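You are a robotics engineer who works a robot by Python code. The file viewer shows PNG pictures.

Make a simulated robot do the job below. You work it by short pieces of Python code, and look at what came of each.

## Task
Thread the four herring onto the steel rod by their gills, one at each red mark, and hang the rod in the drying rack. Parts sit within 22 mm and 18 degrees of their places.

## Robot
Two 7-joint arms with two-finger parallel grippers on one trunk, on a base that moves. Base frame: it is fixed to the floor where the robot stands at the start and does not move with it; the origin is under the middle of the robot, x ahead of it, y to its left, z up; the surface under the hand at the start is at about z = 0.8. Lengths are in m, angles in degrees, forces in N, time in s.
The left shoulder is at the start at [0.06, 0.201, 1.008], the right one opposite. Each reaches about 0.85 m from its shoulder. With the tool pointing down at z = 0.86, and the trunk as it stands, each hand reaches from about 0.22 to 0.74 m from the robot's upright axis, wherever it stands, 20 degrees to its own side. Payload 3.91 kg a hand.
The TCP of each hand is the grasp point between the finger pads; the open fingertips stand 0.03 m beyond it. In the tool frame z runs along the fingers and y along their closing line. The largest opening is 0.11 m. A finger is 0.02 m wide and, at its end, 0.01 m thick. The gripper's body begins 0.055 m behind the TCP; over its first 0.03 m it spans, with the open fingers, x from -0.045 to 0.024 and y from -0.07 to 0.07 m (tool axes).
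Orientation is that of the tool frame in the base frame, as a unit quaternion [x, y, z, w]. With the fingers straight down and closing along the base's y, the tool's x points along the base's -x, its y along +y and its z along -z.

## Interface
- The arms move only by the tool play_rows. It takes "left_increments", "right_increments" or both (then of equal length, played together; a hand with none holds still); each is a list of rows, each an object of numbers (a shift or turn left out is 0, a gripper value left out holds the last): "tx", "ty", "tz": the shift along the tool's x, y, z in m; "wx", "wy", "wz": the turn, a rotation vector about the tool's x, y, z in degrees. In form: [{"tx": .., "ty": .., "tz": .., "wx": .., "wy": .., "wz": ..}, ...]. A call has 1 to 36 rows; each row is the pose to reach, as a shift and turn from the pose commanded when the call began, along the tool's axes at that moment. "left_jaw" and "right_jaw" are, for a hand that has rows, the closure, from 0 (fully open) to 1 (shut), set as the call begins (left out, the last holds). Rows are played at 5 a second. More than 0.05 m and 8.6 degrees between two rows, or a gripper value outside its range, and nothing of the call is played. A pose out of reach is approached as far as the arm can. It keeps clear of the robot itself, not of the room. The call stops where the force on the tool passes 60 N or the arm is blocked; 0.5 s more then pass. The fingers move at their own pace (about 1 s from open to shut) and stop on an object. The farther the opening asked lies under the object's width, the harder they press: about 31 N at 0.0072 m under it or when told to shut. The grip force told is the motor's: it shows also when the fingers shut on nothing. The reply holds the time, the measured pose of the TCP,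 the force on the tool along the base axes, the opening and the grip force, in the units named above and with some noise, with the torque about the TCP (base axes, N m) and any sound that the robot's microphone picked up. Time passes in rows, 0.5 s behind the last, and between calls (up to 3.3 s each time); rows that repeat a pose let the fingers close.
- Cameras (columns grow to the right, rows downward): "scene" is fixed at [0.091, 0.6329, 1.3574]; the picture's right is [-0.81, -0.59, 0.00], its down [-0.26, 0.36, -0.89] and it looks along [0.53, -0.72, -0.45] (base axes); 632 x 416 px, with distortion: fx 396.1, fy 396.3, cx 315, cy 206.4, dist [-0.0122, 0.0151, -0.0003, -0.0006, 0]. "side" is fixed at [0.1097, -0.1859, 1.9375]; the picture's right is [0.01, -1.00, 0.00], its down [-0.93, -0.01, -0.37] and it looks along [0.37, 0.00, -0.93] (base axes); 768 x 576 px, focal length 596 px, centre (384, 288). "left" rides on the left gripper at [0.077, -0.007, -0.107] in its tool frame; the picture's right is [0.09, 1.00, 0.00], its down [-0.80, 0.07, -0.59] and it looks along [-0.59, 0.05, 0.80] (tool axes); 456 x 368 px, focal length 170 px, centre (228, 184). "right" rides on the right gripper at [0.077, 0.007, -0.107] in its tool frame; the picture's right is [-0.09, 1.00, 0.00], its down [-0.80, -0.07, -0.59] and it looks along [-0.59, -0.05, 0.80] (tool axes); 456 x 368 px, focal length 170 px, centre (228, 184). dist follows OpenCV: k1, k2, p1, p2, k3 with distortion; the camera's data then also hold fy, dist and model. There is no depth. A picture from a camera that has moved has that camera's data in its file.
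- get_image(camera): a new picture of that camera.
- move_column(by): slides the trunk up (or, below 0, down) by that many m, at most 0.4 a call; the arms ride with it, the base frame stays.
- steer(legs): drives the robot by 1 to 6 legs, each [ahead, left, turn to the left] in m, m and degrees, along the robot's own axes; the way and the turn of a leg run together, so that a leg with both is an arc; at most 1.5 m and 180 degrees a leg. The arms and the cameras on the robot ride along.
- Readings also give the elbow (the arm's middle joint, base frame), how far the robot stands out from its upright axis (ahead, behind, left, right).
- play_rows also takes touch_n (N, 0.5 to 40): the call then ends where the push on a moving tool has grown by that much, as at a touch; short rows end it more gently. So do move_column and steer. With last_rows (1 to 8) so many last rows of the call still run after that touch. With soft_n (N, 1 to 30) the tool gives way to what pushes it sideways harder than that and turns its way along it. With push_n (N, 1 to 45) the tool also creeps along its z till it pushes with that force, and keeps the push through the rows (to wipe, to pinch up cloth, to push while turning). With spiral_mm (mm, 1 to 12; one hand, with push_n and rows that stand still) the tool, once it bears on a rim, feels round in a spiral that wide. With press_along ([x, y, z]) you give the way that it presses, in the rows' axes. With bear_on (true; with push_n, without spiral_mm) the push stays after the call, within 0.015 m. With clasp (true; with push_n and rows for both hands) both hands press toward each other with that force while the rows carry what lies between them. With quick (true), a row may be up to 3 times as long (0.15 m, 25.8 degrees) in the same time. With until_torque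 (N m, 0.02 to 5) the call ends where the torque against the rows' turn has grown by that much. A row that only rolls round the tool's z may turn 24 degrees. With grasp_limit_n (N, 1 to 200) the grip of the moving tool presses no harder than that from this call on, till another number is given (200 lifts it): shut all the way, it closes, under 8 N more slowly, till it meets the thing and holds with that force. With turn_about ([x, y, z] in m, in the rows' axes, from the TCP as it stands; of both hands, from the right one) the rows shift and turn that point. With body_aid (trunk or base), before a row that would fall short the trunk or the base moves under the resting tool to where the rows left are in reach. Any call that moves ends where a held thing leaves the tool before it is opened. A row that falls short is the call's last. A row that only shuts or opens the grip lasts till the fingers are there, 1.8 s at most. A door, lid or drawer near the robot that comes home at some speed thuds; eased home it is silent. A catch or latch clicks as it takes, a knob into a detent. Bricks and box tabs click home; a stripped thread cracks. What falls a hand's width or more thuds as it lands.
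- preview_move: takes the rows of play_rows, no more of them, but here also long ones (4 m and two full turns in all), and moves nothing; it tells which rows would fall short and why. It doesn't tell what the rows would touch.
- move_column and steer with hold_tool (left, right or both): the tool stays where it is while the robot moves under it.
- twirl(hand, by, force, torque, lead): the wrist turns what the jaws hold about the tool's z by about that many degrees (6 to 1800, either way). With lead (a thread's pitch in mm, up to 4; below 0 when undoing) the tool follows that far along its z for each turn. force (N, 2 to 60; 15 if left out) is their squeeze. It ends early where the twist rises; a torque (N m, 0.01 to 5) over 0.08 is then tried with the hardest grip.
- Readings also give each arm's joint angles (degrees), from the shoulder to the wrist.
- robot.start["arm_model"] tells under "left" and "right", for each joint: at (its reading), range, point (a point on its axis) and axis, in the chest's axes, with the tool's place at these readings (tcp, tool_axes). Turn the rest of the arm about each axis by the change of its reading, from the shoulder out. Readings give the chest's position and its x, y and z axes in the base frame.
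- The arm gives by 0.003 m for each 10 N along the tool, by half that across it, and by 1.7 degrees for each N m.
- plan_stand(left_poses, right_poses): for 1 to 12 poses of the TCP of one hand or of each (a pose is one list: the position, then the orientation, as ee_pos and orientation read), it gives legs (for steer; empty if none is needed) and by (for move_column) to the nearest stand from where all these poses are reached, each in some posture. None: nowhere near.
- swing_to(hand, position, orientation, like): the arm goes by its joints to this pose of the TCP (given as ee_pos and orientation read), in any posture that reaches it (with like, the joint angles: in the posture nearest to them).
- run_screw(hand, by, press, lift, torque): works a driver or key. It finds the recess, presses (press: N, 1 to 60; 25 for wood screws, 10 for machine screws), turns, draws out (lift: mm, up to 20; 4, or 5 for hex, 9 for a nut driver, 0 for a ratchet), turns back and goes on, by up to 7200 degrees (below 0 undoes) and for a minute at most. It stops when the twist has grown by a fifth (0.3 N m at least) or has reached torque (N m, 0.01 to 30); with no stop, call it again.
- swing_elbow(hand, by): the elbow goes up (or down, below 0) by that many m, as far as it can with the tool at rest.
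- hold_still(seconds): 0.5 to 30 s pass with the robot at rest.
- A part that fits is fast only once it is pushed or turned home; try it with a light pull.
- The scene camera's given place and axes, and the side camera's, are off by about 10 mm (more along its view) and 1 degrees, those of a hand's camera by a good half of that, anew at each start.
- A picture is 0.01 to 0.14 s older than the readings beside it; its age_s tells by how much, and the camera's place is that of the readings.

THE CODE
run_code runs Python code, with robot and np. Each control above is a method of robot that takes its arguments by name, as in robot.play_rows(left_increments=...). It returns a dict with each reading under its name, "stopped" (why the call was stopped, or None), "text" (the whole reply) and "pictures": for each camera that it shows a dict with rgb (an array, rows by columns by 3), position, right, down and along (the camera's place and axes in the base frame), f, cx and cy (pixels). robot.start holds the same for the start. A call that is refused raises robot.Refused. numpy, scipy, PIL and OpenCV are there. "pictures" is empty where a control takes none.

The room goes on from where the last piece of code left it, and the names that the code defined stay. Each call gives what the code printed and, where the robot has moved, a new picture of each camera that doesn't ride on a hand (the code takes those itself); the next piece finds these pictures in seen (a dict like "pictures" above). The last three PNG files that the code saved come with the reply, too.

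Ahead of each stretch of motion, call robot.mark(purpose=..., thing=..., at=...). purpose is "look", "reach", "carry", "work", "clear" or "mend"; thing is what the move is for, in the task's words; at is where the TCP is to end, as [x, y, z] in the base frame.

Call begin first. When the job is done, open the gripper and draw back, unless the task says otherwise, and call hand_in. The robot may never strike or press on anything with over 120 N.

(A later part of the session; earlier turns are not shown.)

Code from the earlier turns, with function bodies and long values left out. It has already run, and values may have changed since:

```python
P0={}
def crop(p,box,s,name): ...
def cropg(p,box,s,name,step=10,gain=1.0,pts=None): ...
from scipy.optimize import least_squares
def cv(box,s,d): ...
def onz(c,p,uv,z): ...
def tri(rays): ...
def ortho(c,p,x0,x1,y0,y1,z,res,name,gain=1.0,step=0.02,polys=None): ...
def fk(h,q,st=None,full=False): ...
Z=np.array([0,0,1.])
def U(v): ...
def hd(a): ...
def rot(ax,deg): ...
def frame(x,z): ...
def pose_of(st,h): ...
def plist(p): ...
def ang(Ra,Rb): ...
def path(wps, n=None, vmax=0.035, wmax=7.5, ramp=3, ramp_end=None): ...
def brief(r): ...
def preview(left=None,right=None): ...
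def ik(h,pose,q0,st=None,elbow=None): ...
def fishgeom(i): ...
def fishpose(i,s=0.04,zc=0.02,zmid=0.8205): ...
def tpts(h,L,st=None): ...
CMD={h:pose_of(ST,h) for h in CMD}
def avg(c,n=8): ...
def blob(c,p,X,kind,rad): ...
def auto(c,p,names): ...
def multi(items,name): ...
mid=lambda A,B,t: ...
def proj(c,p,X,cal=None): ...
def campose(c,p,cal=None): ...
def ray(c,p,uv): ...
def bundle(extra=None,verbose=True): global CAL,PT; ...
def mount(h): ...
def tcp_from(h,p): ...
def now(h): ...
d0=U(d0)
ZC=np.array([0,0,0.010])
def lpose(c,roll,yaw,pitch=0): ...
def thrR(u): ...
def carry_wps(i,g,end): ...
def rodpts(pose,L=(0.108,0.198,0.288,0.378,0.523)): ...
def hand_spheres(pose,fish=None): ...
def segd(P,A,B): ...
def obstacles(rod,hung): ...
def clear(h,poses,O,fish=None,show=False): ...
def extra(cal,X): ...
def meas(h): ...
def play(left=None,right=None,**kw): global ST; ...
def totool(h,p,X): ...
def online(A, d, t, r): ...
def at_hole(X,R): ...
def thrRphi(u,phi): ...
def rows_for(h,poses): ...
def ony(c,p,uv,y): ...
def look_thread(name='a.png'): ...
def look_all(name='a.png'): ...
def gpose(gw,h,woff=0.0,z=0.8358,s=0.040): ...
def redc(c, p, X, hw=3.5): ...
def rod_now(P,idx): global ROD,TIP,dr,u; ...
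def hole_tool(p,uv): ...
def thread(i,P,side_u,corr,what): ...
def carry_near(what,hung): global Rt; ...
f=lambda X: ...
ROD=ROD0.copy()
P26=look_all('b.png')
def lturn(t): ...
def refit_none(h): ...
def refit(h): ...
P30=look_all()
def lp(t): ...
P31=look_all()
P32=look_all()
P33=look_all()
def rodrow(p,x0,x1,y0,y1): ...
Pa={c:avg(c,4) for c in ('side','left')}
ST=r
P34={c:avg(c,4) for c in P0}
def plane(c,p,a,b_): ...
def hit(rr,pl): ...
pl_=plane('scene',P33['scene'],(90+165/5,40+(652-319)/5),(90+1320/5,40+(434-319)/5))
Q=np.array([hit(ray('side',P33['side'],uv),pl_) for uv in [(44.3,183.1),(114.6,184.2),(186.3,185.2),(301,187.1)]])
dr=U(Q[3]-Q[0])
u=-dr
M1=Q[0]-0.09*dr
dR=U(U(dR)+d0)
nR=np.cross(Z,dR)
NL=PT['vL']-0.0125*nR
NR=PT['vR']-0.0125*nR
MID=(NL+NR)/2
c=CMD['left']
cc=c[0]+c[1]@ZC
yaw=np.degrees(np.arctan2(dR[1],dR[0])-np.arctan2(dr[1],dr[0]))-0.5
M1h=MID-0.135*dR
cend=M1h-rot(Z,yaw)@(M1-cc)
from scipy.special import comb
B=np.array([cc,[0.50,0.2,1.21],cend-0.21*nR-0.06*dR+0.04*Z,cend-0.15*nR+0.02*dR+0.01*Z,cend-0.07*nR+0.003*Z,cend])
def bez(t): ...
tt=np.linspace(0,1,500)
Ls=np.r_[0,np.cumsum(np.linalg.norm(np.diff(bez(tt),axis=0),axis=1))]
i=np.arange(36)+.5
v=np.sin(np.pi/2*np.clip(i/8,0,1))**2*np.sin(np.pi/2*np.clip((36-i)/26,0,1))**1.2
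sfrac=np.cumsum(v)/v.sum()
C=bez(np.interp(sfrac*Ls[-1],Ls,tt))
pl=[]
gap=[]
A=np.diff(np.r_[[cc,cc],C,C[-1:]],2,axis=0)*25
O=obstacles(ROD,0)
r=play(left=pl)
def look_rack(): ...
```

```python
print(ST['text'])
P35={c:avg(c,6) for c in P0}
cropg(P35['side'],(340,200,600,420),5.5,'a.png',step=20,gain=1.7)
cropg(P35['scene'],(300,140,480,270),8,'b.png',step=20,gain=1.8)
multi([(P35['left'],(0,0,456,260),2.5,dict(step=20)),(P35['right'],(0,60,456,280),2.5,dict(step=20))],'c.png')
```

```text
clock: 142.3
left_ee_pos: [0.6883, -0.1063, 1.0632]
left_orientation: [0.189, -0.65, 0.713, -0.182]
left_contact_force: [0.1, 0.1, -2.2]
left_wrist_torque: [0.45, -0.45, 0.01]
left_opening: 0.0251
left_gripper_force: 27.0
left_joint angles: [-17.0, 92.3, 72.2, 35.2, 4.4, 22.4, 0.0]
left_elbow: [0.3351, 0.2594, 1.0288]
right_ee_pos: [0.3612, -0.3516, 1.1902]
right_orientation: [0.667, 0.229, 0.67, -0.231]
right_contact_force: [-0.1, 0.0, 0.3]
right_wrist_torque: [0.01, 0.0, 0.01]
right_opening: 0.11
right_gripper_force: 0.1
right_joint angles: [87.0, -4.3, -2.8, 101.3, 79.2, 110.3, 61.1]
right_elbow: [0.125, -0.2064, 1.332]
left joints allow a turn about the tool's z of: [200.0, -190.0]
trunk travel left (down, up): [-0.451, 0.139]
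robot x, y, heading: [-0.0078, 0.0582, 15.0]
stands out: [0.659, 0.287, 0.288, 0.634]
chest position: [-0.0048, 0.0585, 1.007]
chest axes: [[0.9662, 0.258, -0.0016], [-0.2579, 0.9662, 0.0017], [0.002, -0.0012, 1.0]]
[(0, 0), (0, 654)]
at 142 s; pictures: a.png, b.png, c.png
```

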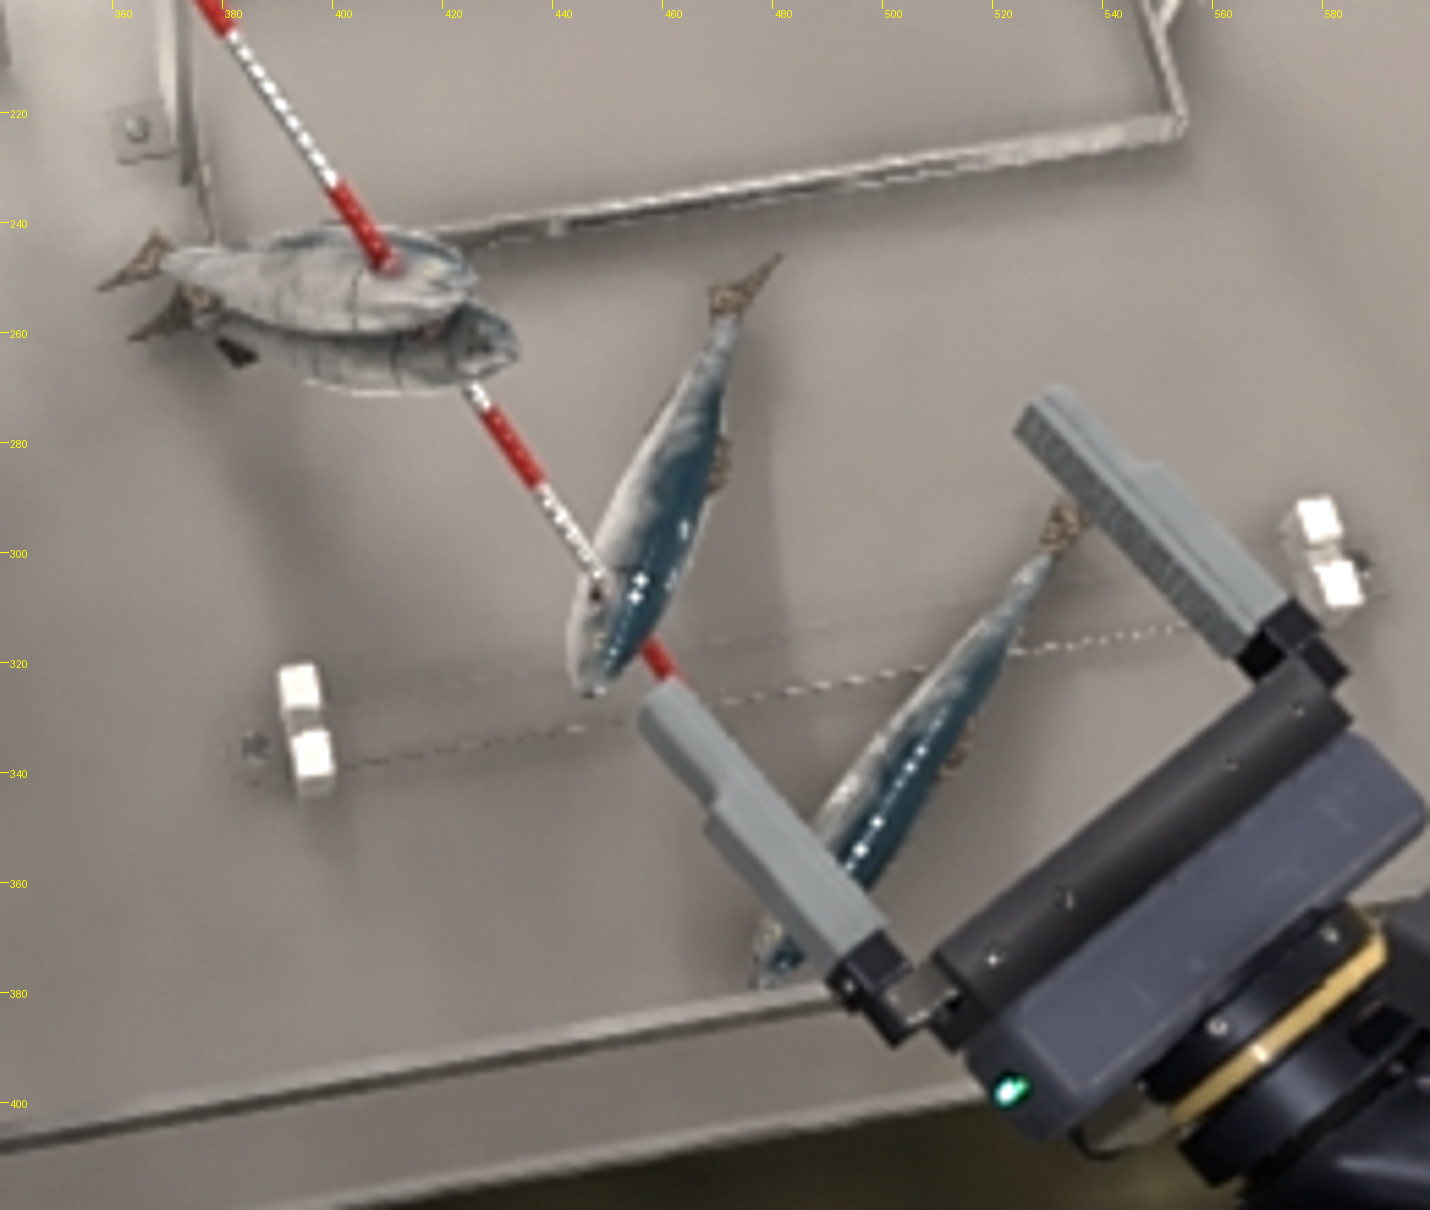

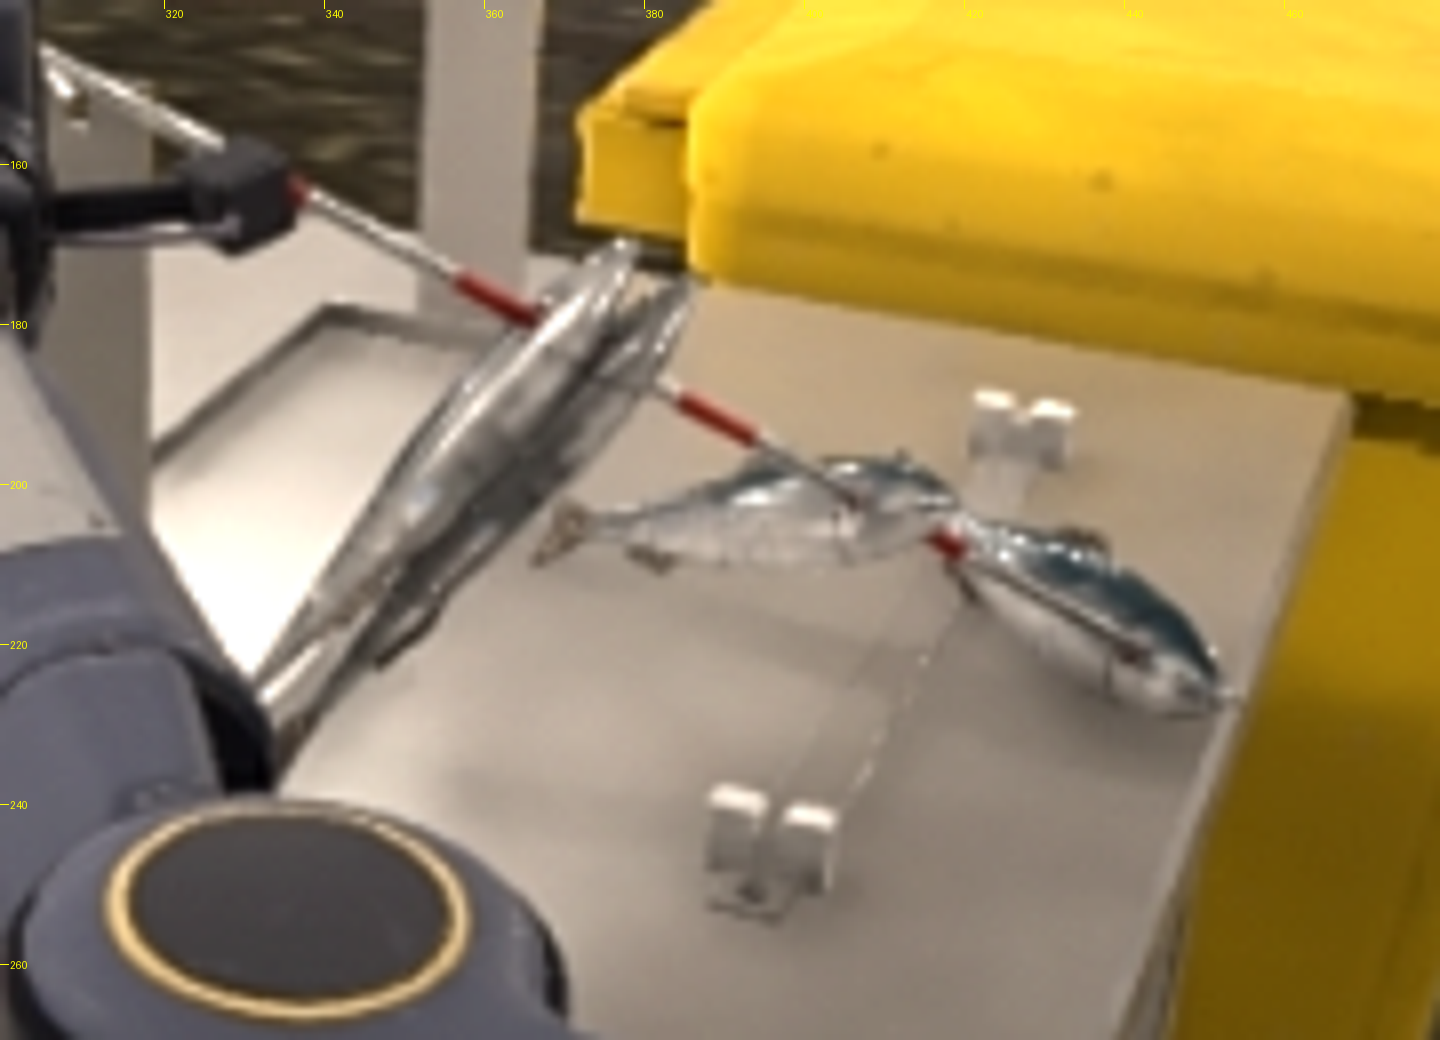

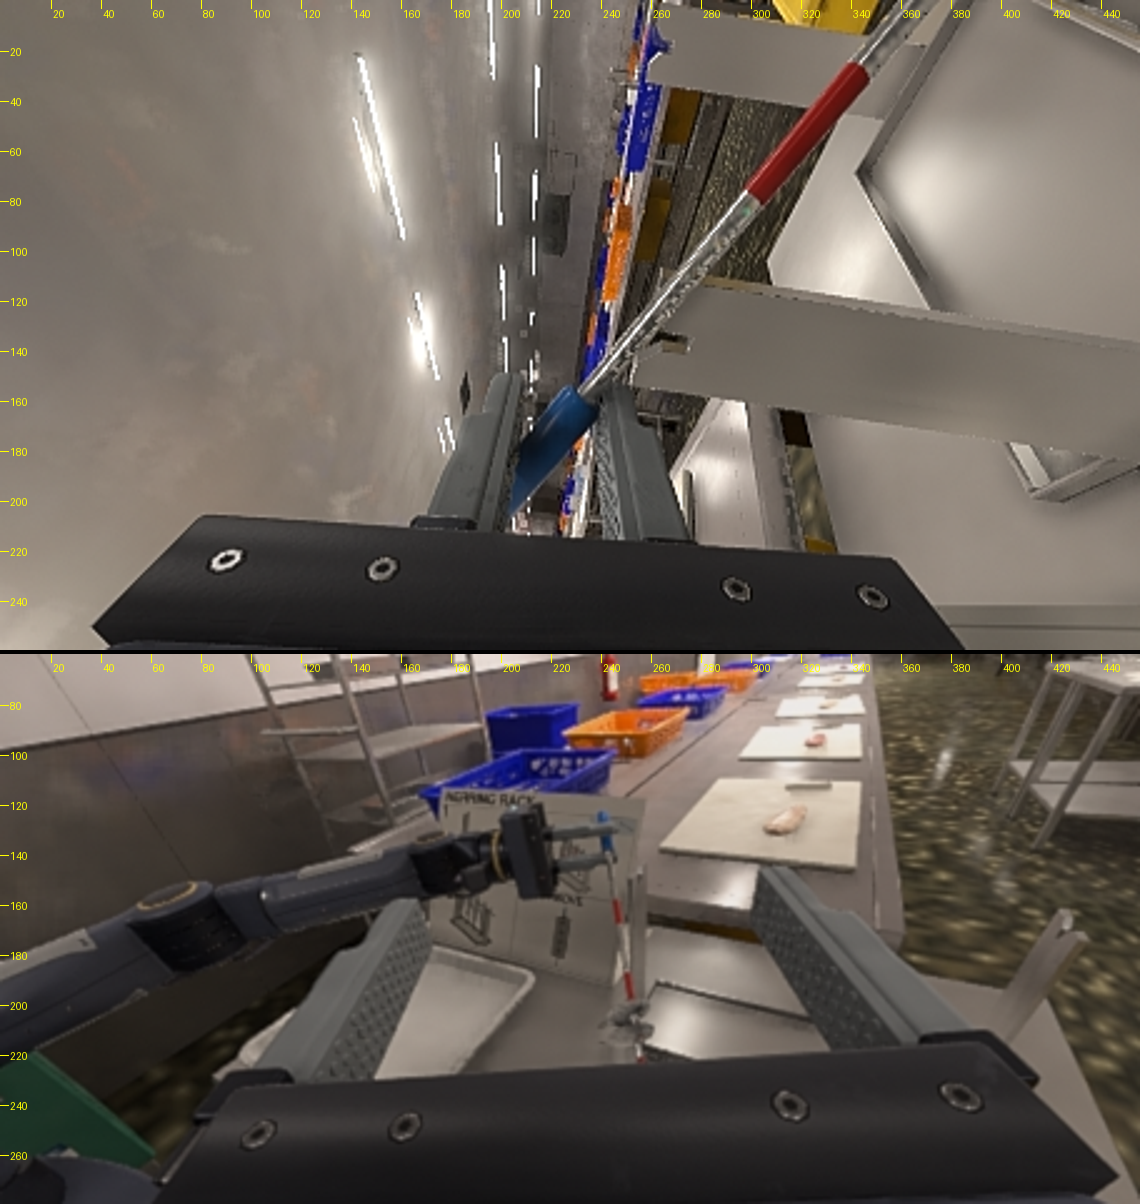

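```python
S=lambda x,y:(340+x/5.5,200+y/5.5); Cn=lambda x,y:(300+x/8,140+y/8)
def t2(a,b_): 
    rs=[ray('side',P35['side'],a),ray('scene',P35['scene'],b_)]; X=tri(rs); return X,[round(float(np.linalg.norm(np.cross(X-t,d))),4) for t,d in rs]
q3,e=t2(S(513,447),Cn(718,420)); print('m3',q3,e)
q2,e=t2(S(337,184),Cn(458,278)); print('m2 start',q2,e)
q1,e=t2(S(228,33),Cn(306,194)); print('m1 end',q1,e)
l1=tri([ray('left',P35['left'],(755/2.5,197/2.5)),ray('side',P35['side'],(310+274/4.4,85+465/4.4))]); print('m1 start',l1)
dr=U(q3-q1); print(dr,np.degrees(np.arctan2(dr[1],dr[0])),np.degrees(np.arcsin(dr[2])))
M1=q3-0.18*dr; TIP=M1+0.415*dr; print('tip',TIP,proj('scene',P35['scene'],TIP),Cn(1240,703))
for nm,c_,uv in [('f1 face','side',S(390,265)),('f2 back','scene',Cn(655,385)),('f3 face','side',S(600,588)),('f3 face','scene',Cn(853,503)),('f4 face','scene',Cn(1132,655))]:
    print(nm,online(M1,dr,*ray(c_,P35[c_],uv)))
print('f4 nose',t2(S(762,988),Cn(1212,707)),'f4 tail root',t2(S(1052,552),Cn(950,545)),'f3 nose',t2(S(592,697),Cn(962,512)),'f3 tail',t2(S(727,318),Cn(590,520)),t2(S(783,254),Cn(565,497)))
print('f1 nose',t2(S(476,277),Cn(632,238)),'f2 nose',t2(S(521,345),Cn(690,281)),'tails',onz('side',P35['side'],S(97,291),0.8),onz('side',P35['side'],S(127,340),0.8))
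tl,Rl=meas('left'); print('rod in left tool',Rl.T@dr,[Rl.T@(M1+k*dr-tl) for k in (-0.0855,-0.1,-0.145)])
EDGE=lambda X:float((X-PT['TNR'])@nR)
print('tip from edge',EDGE(TIP))
```

```text
m3 [ 0.52   -0.2795  0.9203] [0.0001, 0.0001]
m2 start [ 0.5892 -0.2206  0.9739] [0.0003, 0.0003]
m1 end [ 0.6267 -0.1854  1.0051] [0.0004, 0.0004]
m1 start [ 0.6474 -0.1694  1.022 ]
[-0.6441 -0.5684 -0.512 ] -138.57155959812954 -30.797439507031736
tip [ 0.3686 -0.4131  0.8   ] [[455.2633 228.455 ]] (455.0, 227.875)
f1 face (np.float64(0.10635579170813347), np.float64(0.0005346179505626589))
f2 back (np.float64(0.15339908950793502), np.float64(0.00012344534011286612))
f3 face (np.float64(0.23736209640359252), np.float64(0.0027779218011854427))
f3 face (np.float64(0.23935860449834656), np.float64(0.00267434668335404))
f4 face (np.float64(0.36474132237405354), np.float64(0.002412354754352139))
f4 nose (array([ 0.3647, -0.3673,  0.8211]), [0.0019, 0.0019]) f4 tail root (array([ 0.5213, -0.4877,  0.7955]), [0.009, 0.009]) f3 nose (array([ 0.4408, -0.3048,  0.8988]), [0.0001, 0.0001]) f3 tail (array([ 0.6119, -0.3683,  0.8223]), [0.0, 0.0]) (array([ 0.6382, -0.3918,  0.817 ]), [0.0022, 0.0022])
f1 nose (array([ 0.5503, -0.264 ,  0.9841]), [0.0009, 0.0009]) f2 nose (array([ 0.5348, -0.2789,  0.9676]), [0.0004, 0.0004]) tails [ 0.6322 -0.136   0.8   ] [ 0.6121 -0.1476  0.8   ]
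rod in left tool [0.8255 0.5515 0.1198] [array([0.0087, 0.0085, 0.02  ]), array([-0.0033,  0.0005,  0.0183]), array([-0.0404, -0.0243,  0.0129])]
tip from edge -0.0042141378424240305
at 142 s; pictures: none, as the robot has not moved
```

```python
G4=M1+0.376*dr
for nm,a,b_ in [('dorsal',S(958,752),Cn(1082,537)),('nose',S(762,988),Cn(1205,712))]: print(nm,t2(a,b_))
print('tail root',[onz('side',P35['side'],S(1052,552),z) for z in (0.808,0.815,0.822)],'low tail tip',onz('scene',P35['scene'],Cn(979,604),0.799), 'side tip',onz('side',P35['side'],S(1058,497),0.799))
TR=onz('side',P35['side'],S(1052,552),0.815); h4=U(G4-TR); print(G4,h4,np.linalg.norm(G4-TR),np.degrees(np.arcsin(h4@dr)))
def fishaxes(h,lean):
    n0=U(np.cross(Z,h)); n0=n0 if n0@dr>0 else -n0; b0=U(Z-h*(h@Z)); t=np.radians(lean)
    return np.cos(t)*b0+np.sin(t)*n0, np.cos(t)*n0-np.sin(t)*b0
def fishpts(G,h,b_,n):
    prof=[(0.04,0.002),(0.025,0.011),(0.01,0.017),(-0.005,0.020),(-0.025,0.022),(-0.047,0.022),(-0.07,0.020),(-0.1,0.014),(-0.15,0.005)]
    return np.array([G+s*h+r*(np.cos(t)*b_+0.53*np.sin(t)*n) for s,r in prof for t in np.arange(8)*np.pi/4]+[G-0.19*h+k*0.0165*b_ for k in(-1,1)]+[G-s*h+0.029*b_ for s in (0.052,0.072)])
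b4,n4=fishaxes(h4,31); FP=fishpts(G4,h4,b4,n4)
multi([(P35['side'],(460,275,560,390),7,dict(gain=1.7,step=20,pts=proj('side',P35['side'],FP))),(P35['scene'],(400,185,465,240),12,dict(gain=1.8,step=20,pts=proj('scene',P35['scene'],FP))),(P35['scene'],(400,185,465,240),12,dict(gain=1.8,step=20))],'a.png')
def flank(G,h,lean,psi,s=0.028,up=0.005,zc=0.022):
    b_,n=fishaxes(h,lean); t=np.radians(psi); R=frame(np.cos(t)*h-np.sin(t)*b_,-np.cos(t)*b_-np.sin(t)*h)
    return (G-s*h+up*b_-zc*R[:,2],R)
g=flank(G4,h4,22,45); pre=(g[0]-0.06*g[1][:,2]+0.015*Z,g[1]); print(g,ang(CMD['right'][1],g[1]))
pr=path([CMD['right'],(np.array([0.37,-0.41,1.02]),mid(CMD['right'][1],g[1],0.8)),pre],wmax=7.5); print(len(pr))
O={'rod':(M1-0.145*dr,TIP,0.003),'f3':(np.array([0.445,-0.306,0.897]),np.array([0.61,-0.368,0.822]),0.02),'f2':(np.array([0.535,-0.279,0.965]),np.array([0.61,-0.148,0.8]),0.022)}
clear('right',pr+[g],O,show=True); r=preview(right=pr+[g])
```

```text
dorsal (array([ 0.4422, -0.4367,  0.8373]), [0.0007, 0.0007])
nose (array([ 0.3661, -0.3676,  0.8182]), [0.0026, 0.0026])
tail root [array([ 0.526 , -0.4833,  0.808 ]), array([ 0.5234, -0.4814,  0.815 ]), array([ 0.5208, -0.4796,  0.822 ])] low tail tip [ 0.4783 -0.4356  0.799 ] side tip [ 0.551  -0.4898  0.799 ]
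[ 0.3938 -0.3909  0.82  ] [-0.8195  0.5722  0.0314] 0.15820959599503753 10.750808236318273
[(0, 0), (704, 0), (0, 809)]
(array([ 0.4   , -0.4047,  0.8386]), array([[-0.4447,  0.5404,  0.7143],
       [ 0.6336,  0.7535, -0.1756],
       [-0.6331,  0.3744, -0.6775]])) 136.03182937539918
22
0 [ 0.3606 -0.3523  1.1899] [ 87.  -4.  -3. 101.  78. 110.  60.] 0.0
1 [ 0.3614 -0.3567  1.1895] [ 87.  -4.  -3.  99.  77. 110.  58.] 0.0
2 [ 0.3625 -0.3629  1.1882] [ 87.  -3.  -2.  96.  74. 110.  54.] 0.0
3 [ 0.3639 -0.3705  1.1852] [ 87.  -2.  -2.  92.  71. 110.  49.] 0.0
4 [ 0.3651 -0.3774  1.1806] [ 86.  -1.  -2.  90.  68. 109.  44.] 0.0
5 [ 0.3662 -0.3835  1.1745] [ 86.  -1.  -2.  88.  65. 107.  39.] 0.0
6 [ 0.3671 -0.389   1.1669] [ 86.  -1.  -1.  86.  61. 106.  33.] 0.0
7 [ 0.3678 -0.3937  1.1577] [ 86.  -1.  -1.  86.  58. 103.  27.] 0.0
8 [ 0.3685 -0.3978  1.147 ] [ 85.  -1.  -1.  86.  55. 100.  21.] 0.0
9 [ 0.369  -0.4012  1.1348] [85. -2. -0. 87. 52. 96. 15.] 0.0
10 [ 0.3694 -0.404   1.1211] [85. -3.  0. 89. 49. 92.  8.] 0.0
11 [ 0.3696 -0.4062  1.1059] [84. -4.  1. 91. 47. 87.  2.] 0.0
12 [ 0.3698 -0.4078  1.0893] [84. -5.  1. 95. 46. 81. -5.] 0.0
13 [ 0.3699 -0.409   1.0714] [ 84.  -6.   1.  99.  45.  74. -12.] 0.0
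14 [ 0.37   -0.4096  1.052 ] [ 83.  -7.   2. 103.  45.  67. -20.] 0.0
15 [ 0.37   -0.41    1.0315] [ 83.  -8.   2. 108.  47.  59. -28.] 0.0
16 [ 0.3696 -0.4095  1.0085] [ 82.  -8.   2. 113.  51.  50. -39.] 0.0
17 [ 0.3668 -0.4063  0.9773] [ 81.  -7.   1. 120.  58.  42. -54.] 0.0
18 [ 0.363  -0.4017  0.9441] [ 80.  -4.   0. 125.  72.  35. -75.] 0.0
19 [ 0.3601 -0.398   0.9192] [ 80.  -1.   0. 129.  87.  33. -96.] 0.0
20 [ 0.3581 -0.3954  0.9026] [  80.    2.    0.  132.   98.   33. -110.] 0.0
21 [ 0.3572 -0.3942  0.8943] [  80.    3.    0.  133.  103.   33. -118.] 0.0
22 [ 0.4    -0.4047  0.8386] [  73.   18.   -1.  127.  123.   33. -135.] 0.0
{'rod': (-0.001, 22), 'f3': (0.038, 22)}
every row is in reach
at 142 s; pictures: scene, side, a.png
```

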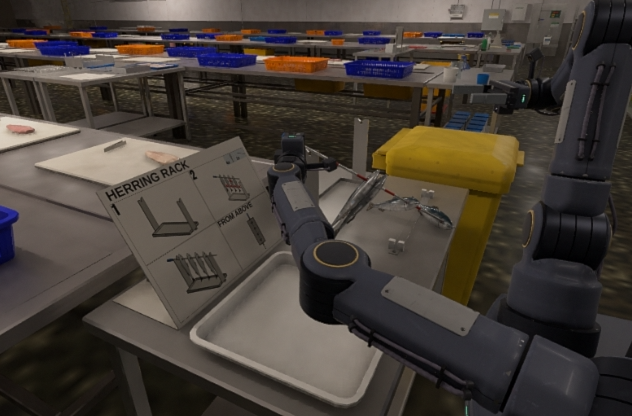

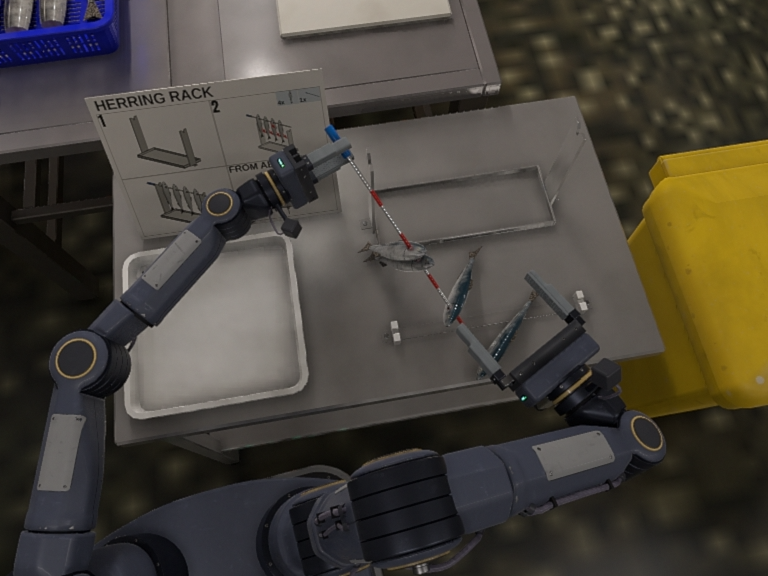

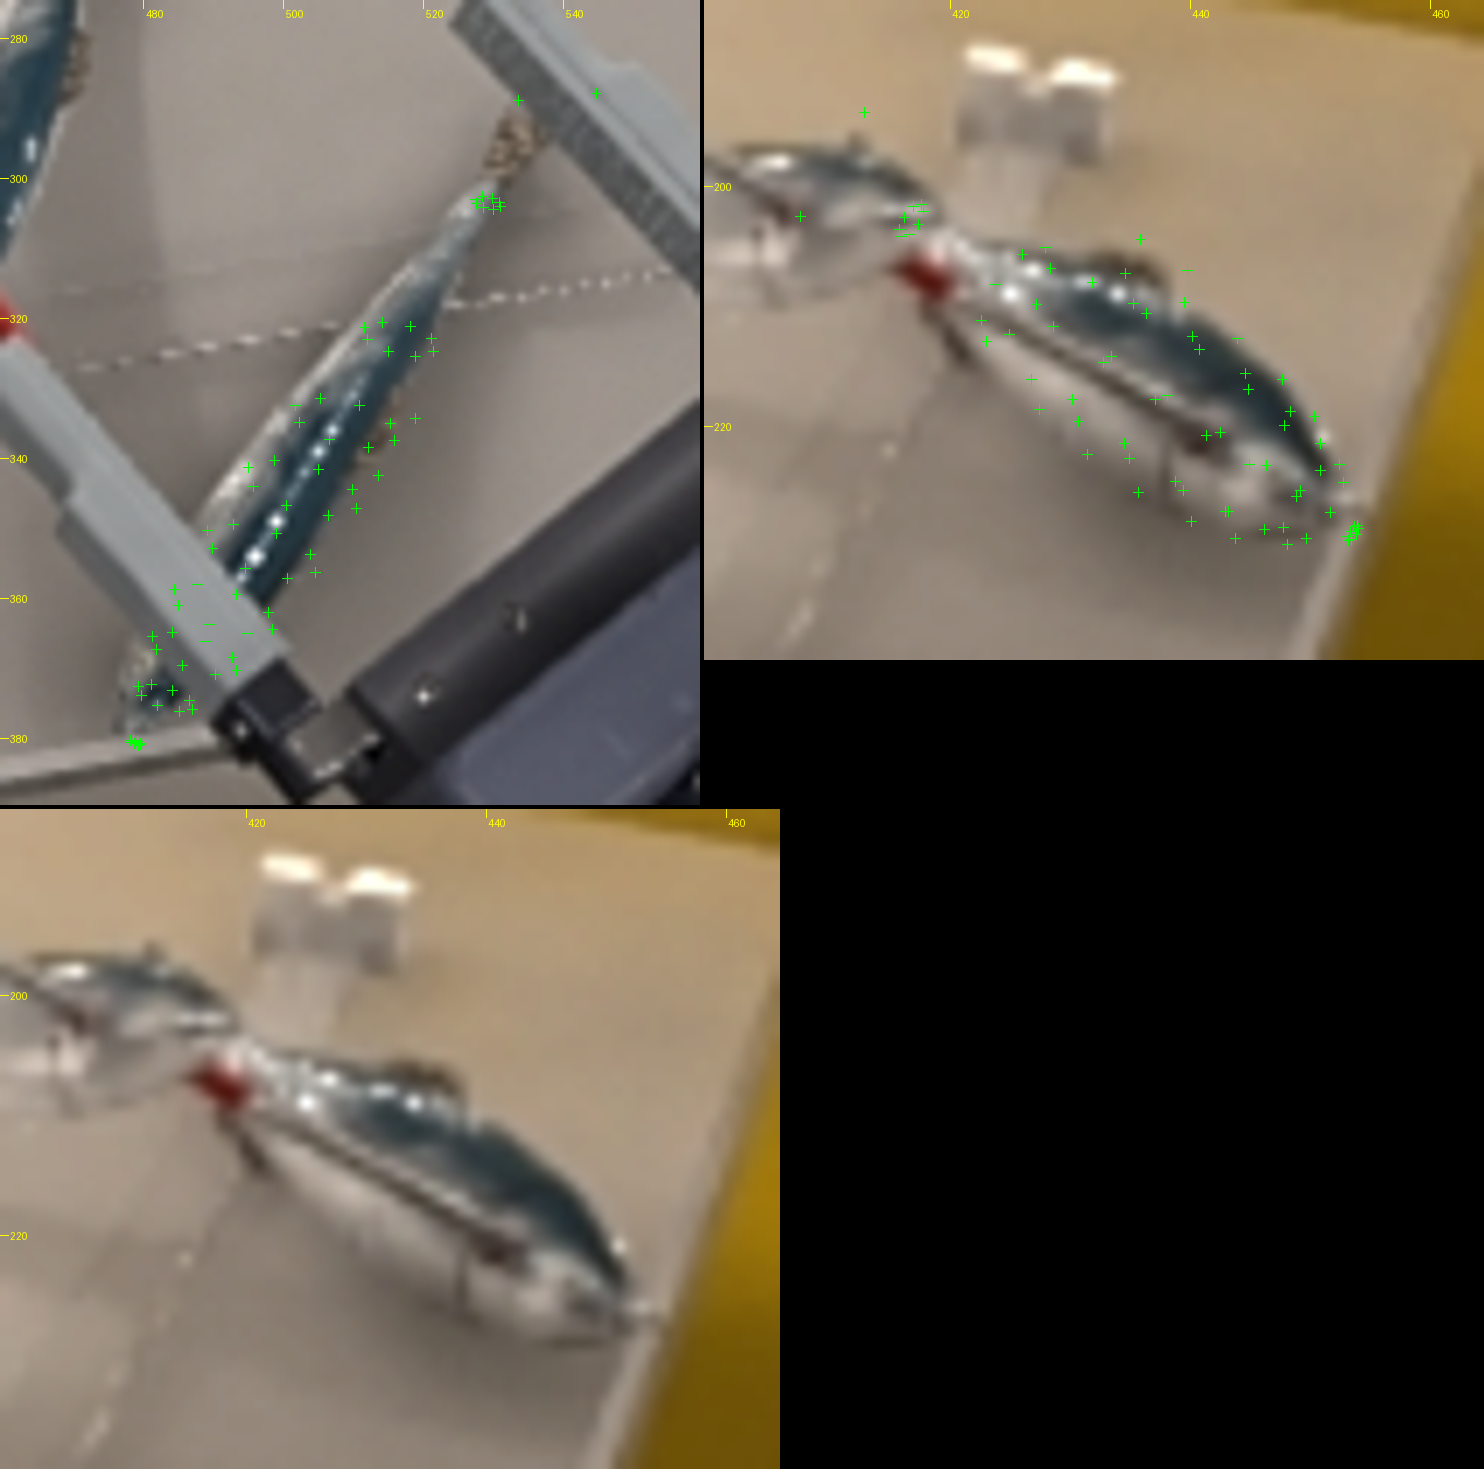

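```python
G4=M1+0.373*dr; h4=U(G4-TR)
g=flank(G4,h4,22,45); pre=(g[0]-0.055*g[1][:,2]+0.015*Z,g[1])
pr=path([CMD['right'],(np.array([0.37,-0.41,1.02]),mid(CMD['right'][1],g[1],0.8)),pre],wmax=7,vmax=0.025)
robot.mark(purpose='mend',thing='fourth herring on the sunken rod',at=list(map(float,g[0])))
r=play(right=pr,right_jaw=0.64)
P36={c:avg(c,6) for c in P0}
b4,n4=fishaxes(h4,31); FP=fishpts(G4,h4,b4,n4)
RL=np.array([M1+k*dr for k in (0.165,0.195,0.255,0.285,0.415)])
cropg(P36['right'],(0,40,456,260),3.2,'a.png',step=20,gain=1.2,pts=proj('right',P36['right'],RL))
multi([(P36['right'],(170,110,300,225),5.7,dict(gain=1.3,step=20,pts=proj('right',P36['right'],FP))),(P36['right'],(170,110,300,225),5.7,dict(gain=1.3,step=20)),(P36['scene'],(350,150,500,250),7,dict(gain=1.8,step=20))],'b.png')
```

```text
t 148.1 stopped None
left [ 0.6884 -0.1067  1.0632] err mm [-0.0081 -2.8555 -1.0686] deg [-0.62 -1.71  0.17] F [-0.1, -1.2, -0.9] T [0.37, -0.5, 0.11] open 0.0246 26.5 q [-16.8, 93.2, 73.9, 35.2, 4.0, 22.3, -1.9] elbow [0.3342, 0.2597, 1.0233]
right [ 0.3653 -0.3932  0.8926] err mm [ 2.2331 -0.0644 -0.0639] deg [ 0.15 -0.   -0.17] F [-0.3, -0.2, -0.8] T [-0.03, 0.02, -0.01] open 0.0401 0.0 q [72.2, 3.9, -5.3, 132.3, 106.2, 31.4, -118.2] elbow [0.1434, -0.2475, 1.3176]
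["right joints allow a turn about the tool's z of: [290.0, -50.0]"] [-0.0047, 0.0585, 1.0075]
[(0, 0), (745, 0), (0, 659)]
at 148 s; pictures: scene, side, a.png, b.png
```

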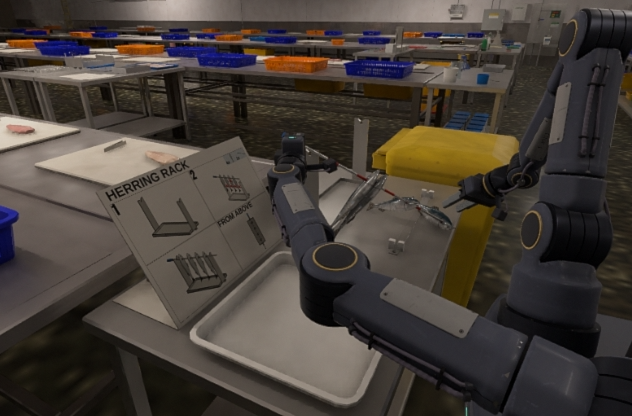

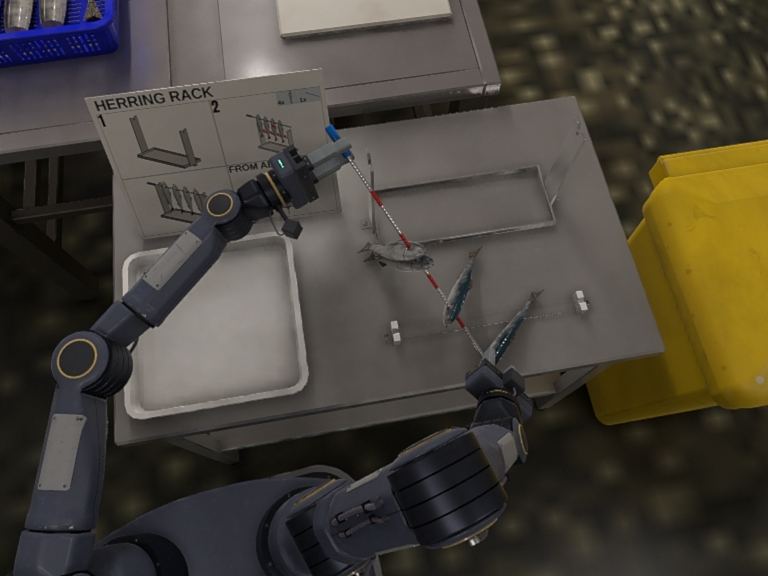

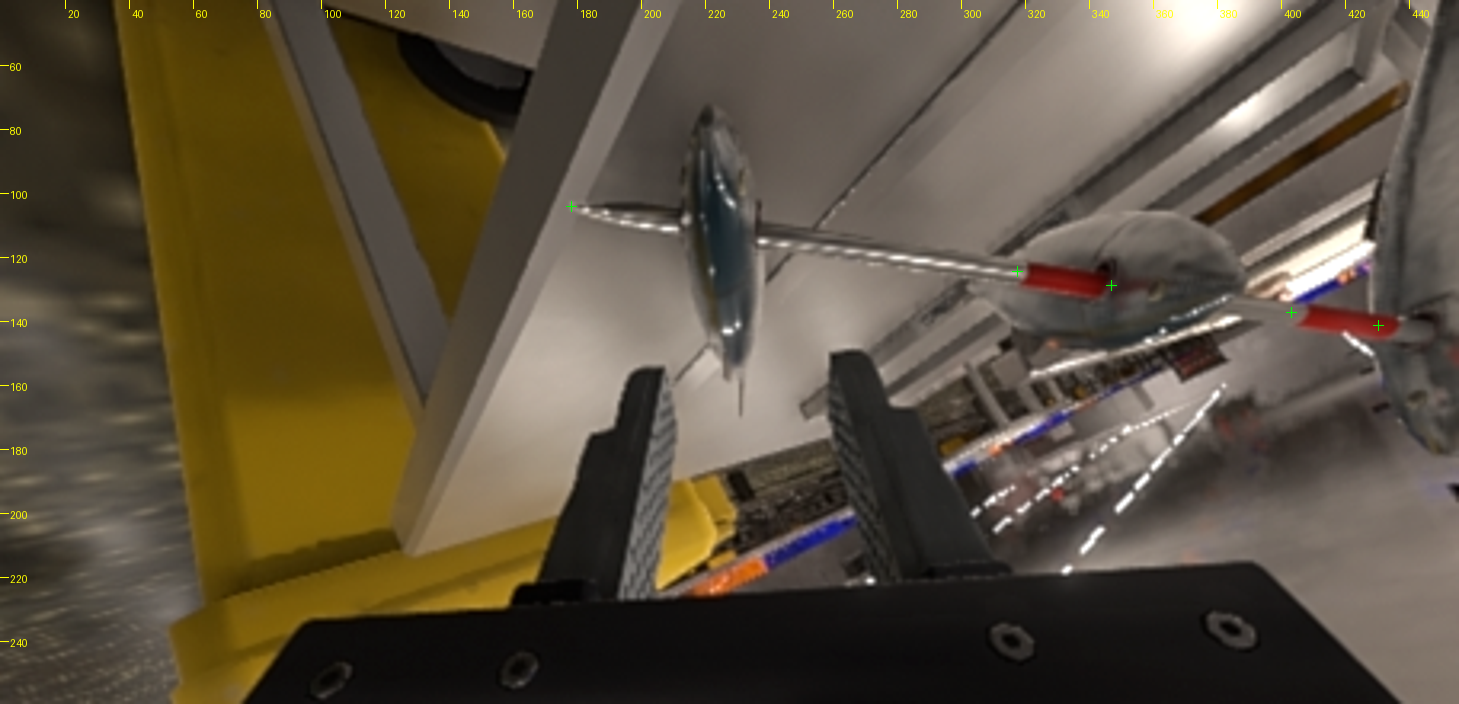

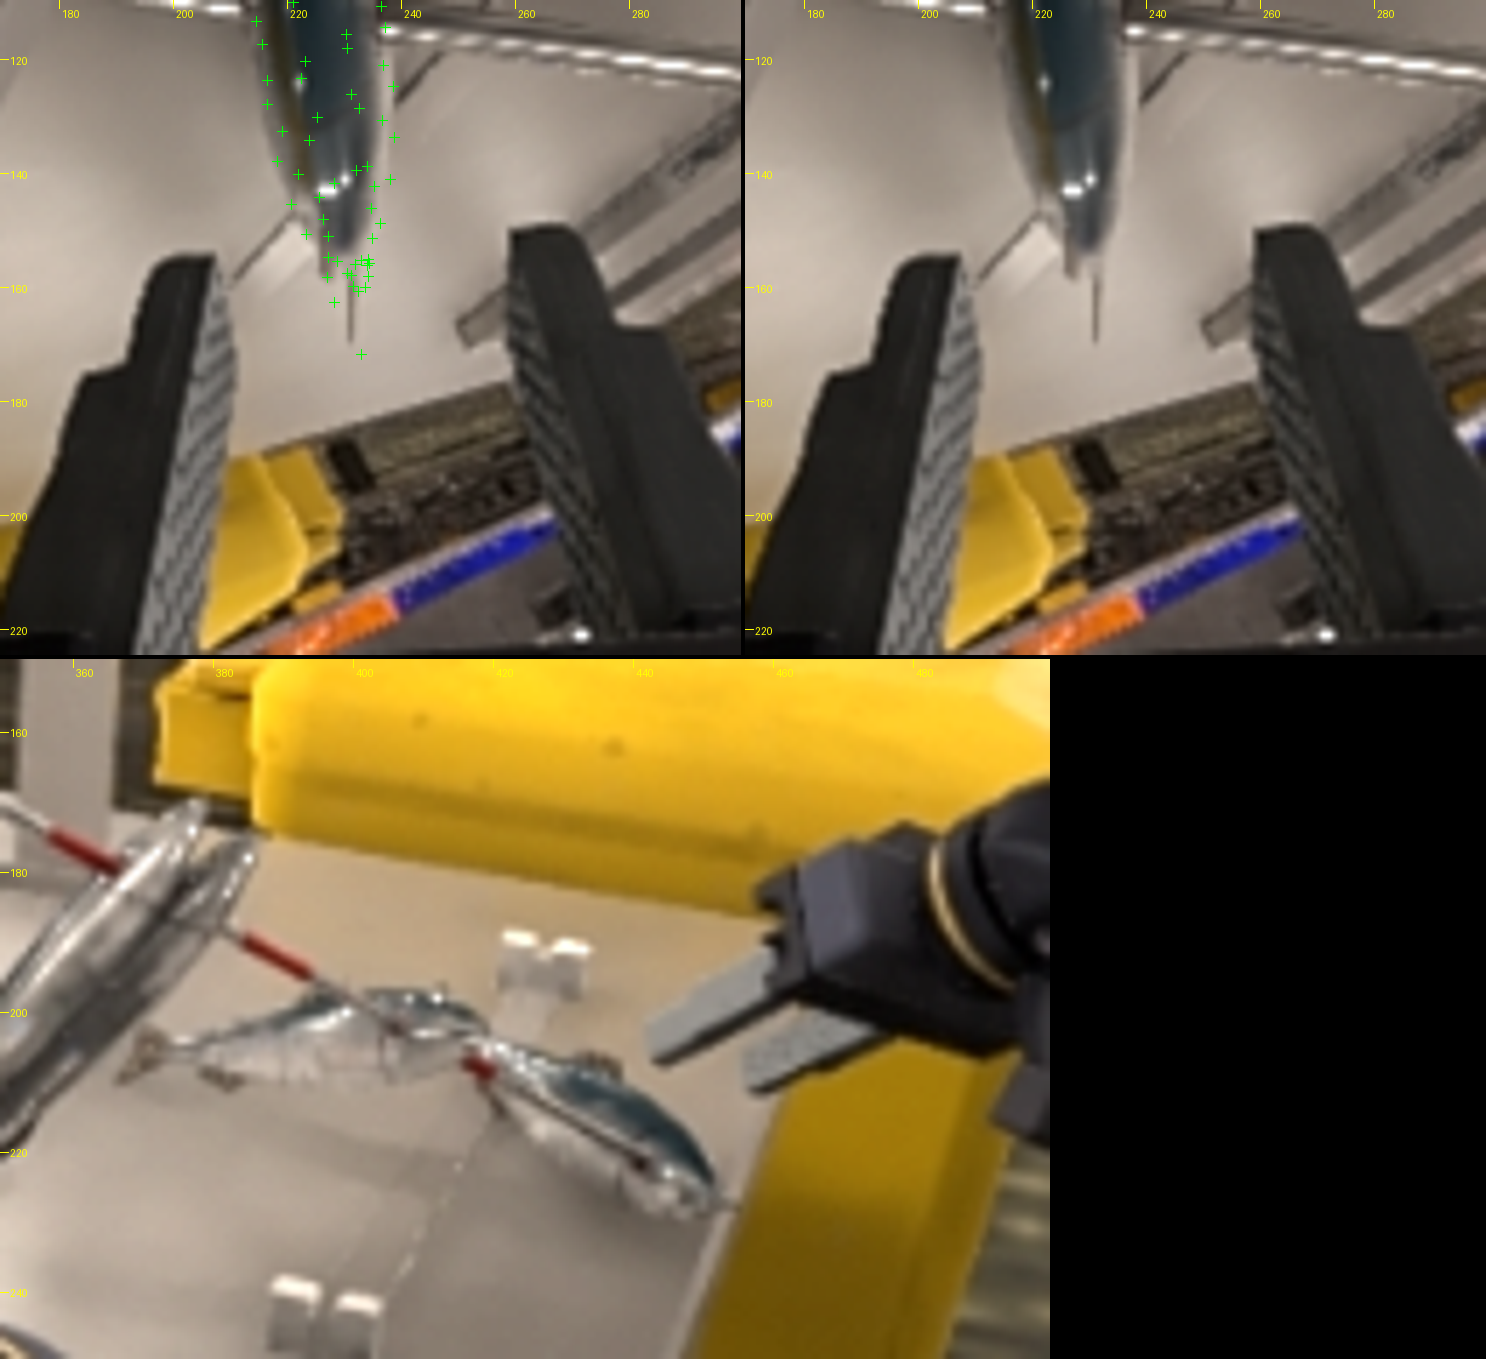

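```python
p=P36['right']; A_=lambda x,y:(x/3.2,40+y/3.2)
print(online(M1,dr,*ray('right',p,A_(721,226))))
def fmodel(x):
    G=x[:3]; h=np.cos(x[4])*np.array([np.cos(x[3]),np.sin(x[3]),0])+np.sin(x[4])*Z; b_,n=fishaxes(h,np.degrees(x[5])); return G,h,b_,n
def fr(x):
    G,h,b_,n=fmodel(x)
    r=list((proj('right',p,np.array([G,G+0.04*h,G-0.19*h+0.0165*b_]))-np.array([A_(721,226),A_(709,106),A_(741,416)])).ravel()/0.7)
    r+=[(proj('right',p,G-0.06*h+0.028*b_)[0,0]-A_(724,378)[0])/0.7]
    r+=list((G-G4)/0.003)+list((proj('side',P35['side'],np.array([G-0.157*h,G+0.04*h,G-0.062*h+0.027*b_]))-np.array([S(1052,552),S(762,988),S(960,754)])).ravel()/1.5)
    r+=[(G[2]-0.035*h[2]-0.820)/0.002]
    return r
sol=least_squares(fr,np.r_[G4,np.arctan2(h4[1],h4[0]),0.03,np.radians(31)],x_scale=[.001]*3+[.01]*3); Gf,hf,bf,nf=fmodel(sol.x); print(Gf,hf,np.degrees(sol.x[3:]),np.round(sol.fun,1),'cant',np.degrees(np.arccos(nf@dr)))
def flank2(G,h,lean,psi,sc,depth,shift):
    b_,n=fishaxes(h,lean); t=np.radians(psi); R=frame(np.cos(t)*h-np.sin(t)*b_,-np.cos(t)*b_-np.sin(t)*h)
    return (G-sc*h-depth*b_-shift*n-R@np.array([0.01,0,0.03]),R)
for lean,dy in ((24,0),(27,0),(27,4)):
    hh=rot(Z,-dy)@hf
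    g=flank2(Gf+0.03*(hh-hf),hh,lean,45,0.030,0.009,0.004)
    cs=np.array([g[0]+g[1]@np.array([x,y,z]) for x in(-.01,.01) for y,z in((-.03,.03),(.03,.03),(-.0355,.004))])
    rp=np.array([g[1].T@(Gf+k*dr-g[0]) for k in (-0.04,-0.025,0.016,0.026)])
    ft=(fishpts(Gf,hf,bf,nf)[24:56]-g[0])@g[1]
    print(lean,dy,'lowest',cs[:,2].min().round(4),'rod in tool',rp.round(4).tolist(),'fish y',ft[:,1].min().round(4),ft[:,1].max().round(4),'cant',np.degrees(np.arccos(abs(g[1][:,1]@dr))).round(1))
print(tcp_from('right',p)[0],CMD['right'][0])
cropg(p,(160,60,300,180),8,'a.png',step=20,gain=1.4,pts=proj('right',p,fishpts(Gf,hf,bf,nf)))
```

```text
(np.float64(0.3730055734148357), np.float64(0.0001862766878183192))
[ 0.3948 -0.3875  0.8208] [-0.8035  0.5933  0.0478] [143.5579   2.7394  33.162 ] [ 0.5 -2.8 -0.4  2.   0.   1.2  0.2 -0.3  0.6 -0.2 -0.3  1.  -1.2 -0.1  0.1  1.  -0.4] cant 9.07091590761994
24 0 lowest 0.8006 rod in tool [[0.0167, 0.0351, 0.0031], [0.0197, 0.0205, 0.0028], [0.0281, -0.0197, 0.0022], [0.0302, -0.0294, 0.002]] fish y -0.0155 0.0075 cant 11.8
27 0 lowest 0.7996 rod in tool [[0.0181, 0.0354, 0.0045], [0.0206, 0.0206, 0.0037], [0.0275, -0.0197, 0.0016], [0.0292, -0.0296, 0.0011]] fish y -0.0156 0.0076 cant 10.1
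27 4 lowest 0.7996 rod in tool [[0.0193, 0.0338, 0.0024], [0.0211, 0.019, 0.0022], [0.0261, -0.0217, 0.0016], [0.0273, -0.0317, 0.0014]] fish y -0.0161 0.009 cant 7.0
[ 0.3665 -0.3934  0.8905] [ 0.364  -0.3933  0.8923]
at 148 s; pictures: a.png
```

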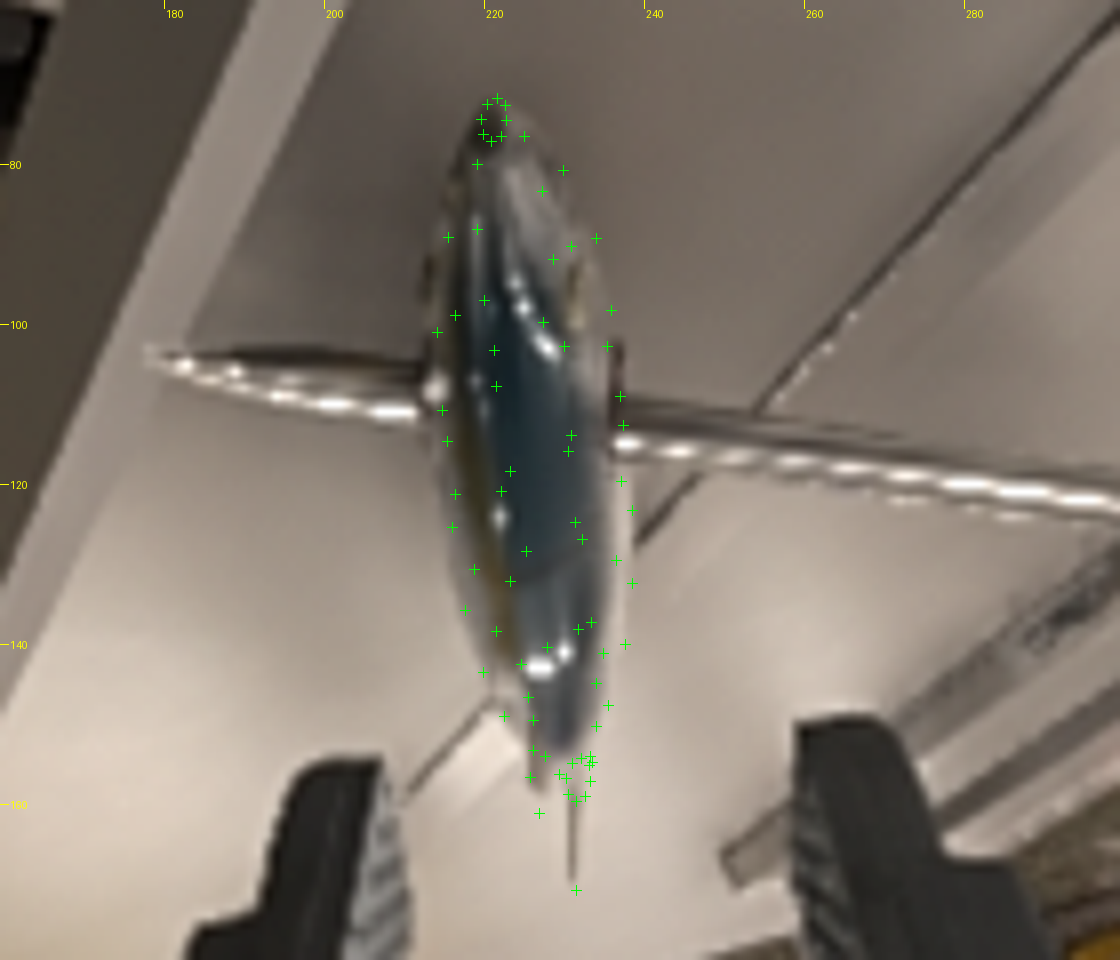

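```python
hh=rot(Z,-4)@hf; g=flank2(Gf+0.03*(hh-hf),hh,26,45,0.029,0.009,0.0048)
off=CMD['right'][0]-tcp_from('right',p)[0]; off-=0.6*(off@g[1][:,2])*g[1][:,2]; g=(g[0]+off,g[1])
pr=path([CMD['right'],(g[0]-0.035*g[1][:,2]-0.003*g[1][:,0]-0.002*g[1][:,1],g[1]),g],vmax=0.007,wmax=2,ramp=1,ramp_end=3); print(len(pr))
robot.mark(purpose='mend',thing='fourth herring on the sunken rod',at=list(map(float,g[0])))
r=play(right=pr)
def look_mend(name='a.png'):
    P={c:avg(c,4) for c in P0}
    multi([(P['right'],(120,20,456,230),2.7,dict(gain=1.3,step=20)),(P['left'],(170,70,310,230),3.6,dict(step=20)),(P['scene'],(270,70,520,260),3.6,dict(gain=1.8,step=20)),(P['side'],(300,90,640,430),1.75,dict(gain=1.6,step=50))],name)
    return P
P37=look_mend()
```

```text
12
t 150.9 stopped None
left [ 0.6884 -0.1068  1.0632] err mm [-0.0081 -2.9555 -1.0686] deg [-0.58 -1.87  0.18] F [-0.2, -1.5, -2.2] T [0.38, -0.5, 0.09] open 0.0246 26.7 q [-16.8, 93.1, 73.8, 35.2, 4.0, 22.2, -1.8] elbow [0.3342, 0.2597, 1.0233]
right [ 0.405  -0.3968  0.8384] err mm [ 0.7897  2.7116 -1.7348] deg [-0.05 -0.01 -0.09] F [-0.5, -0.2, 1.8] T [-0.02, 0.02, -0.03] open 0.0401 0.1 q [71.4, 17.4, 0.2, 128.5, 130.2, 33.1, -134.2] elbow [0.1852, -0.3071, 1.2783]
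["right joints allow a turn about the tool's z of: [350.0, -40.0]"] [-0.0046, 0.0584, 1.0068]
[(0, 0), (911, 0), (0, 580), (904, 580)]
at 151 s; pictures: scene, side, a.png
```

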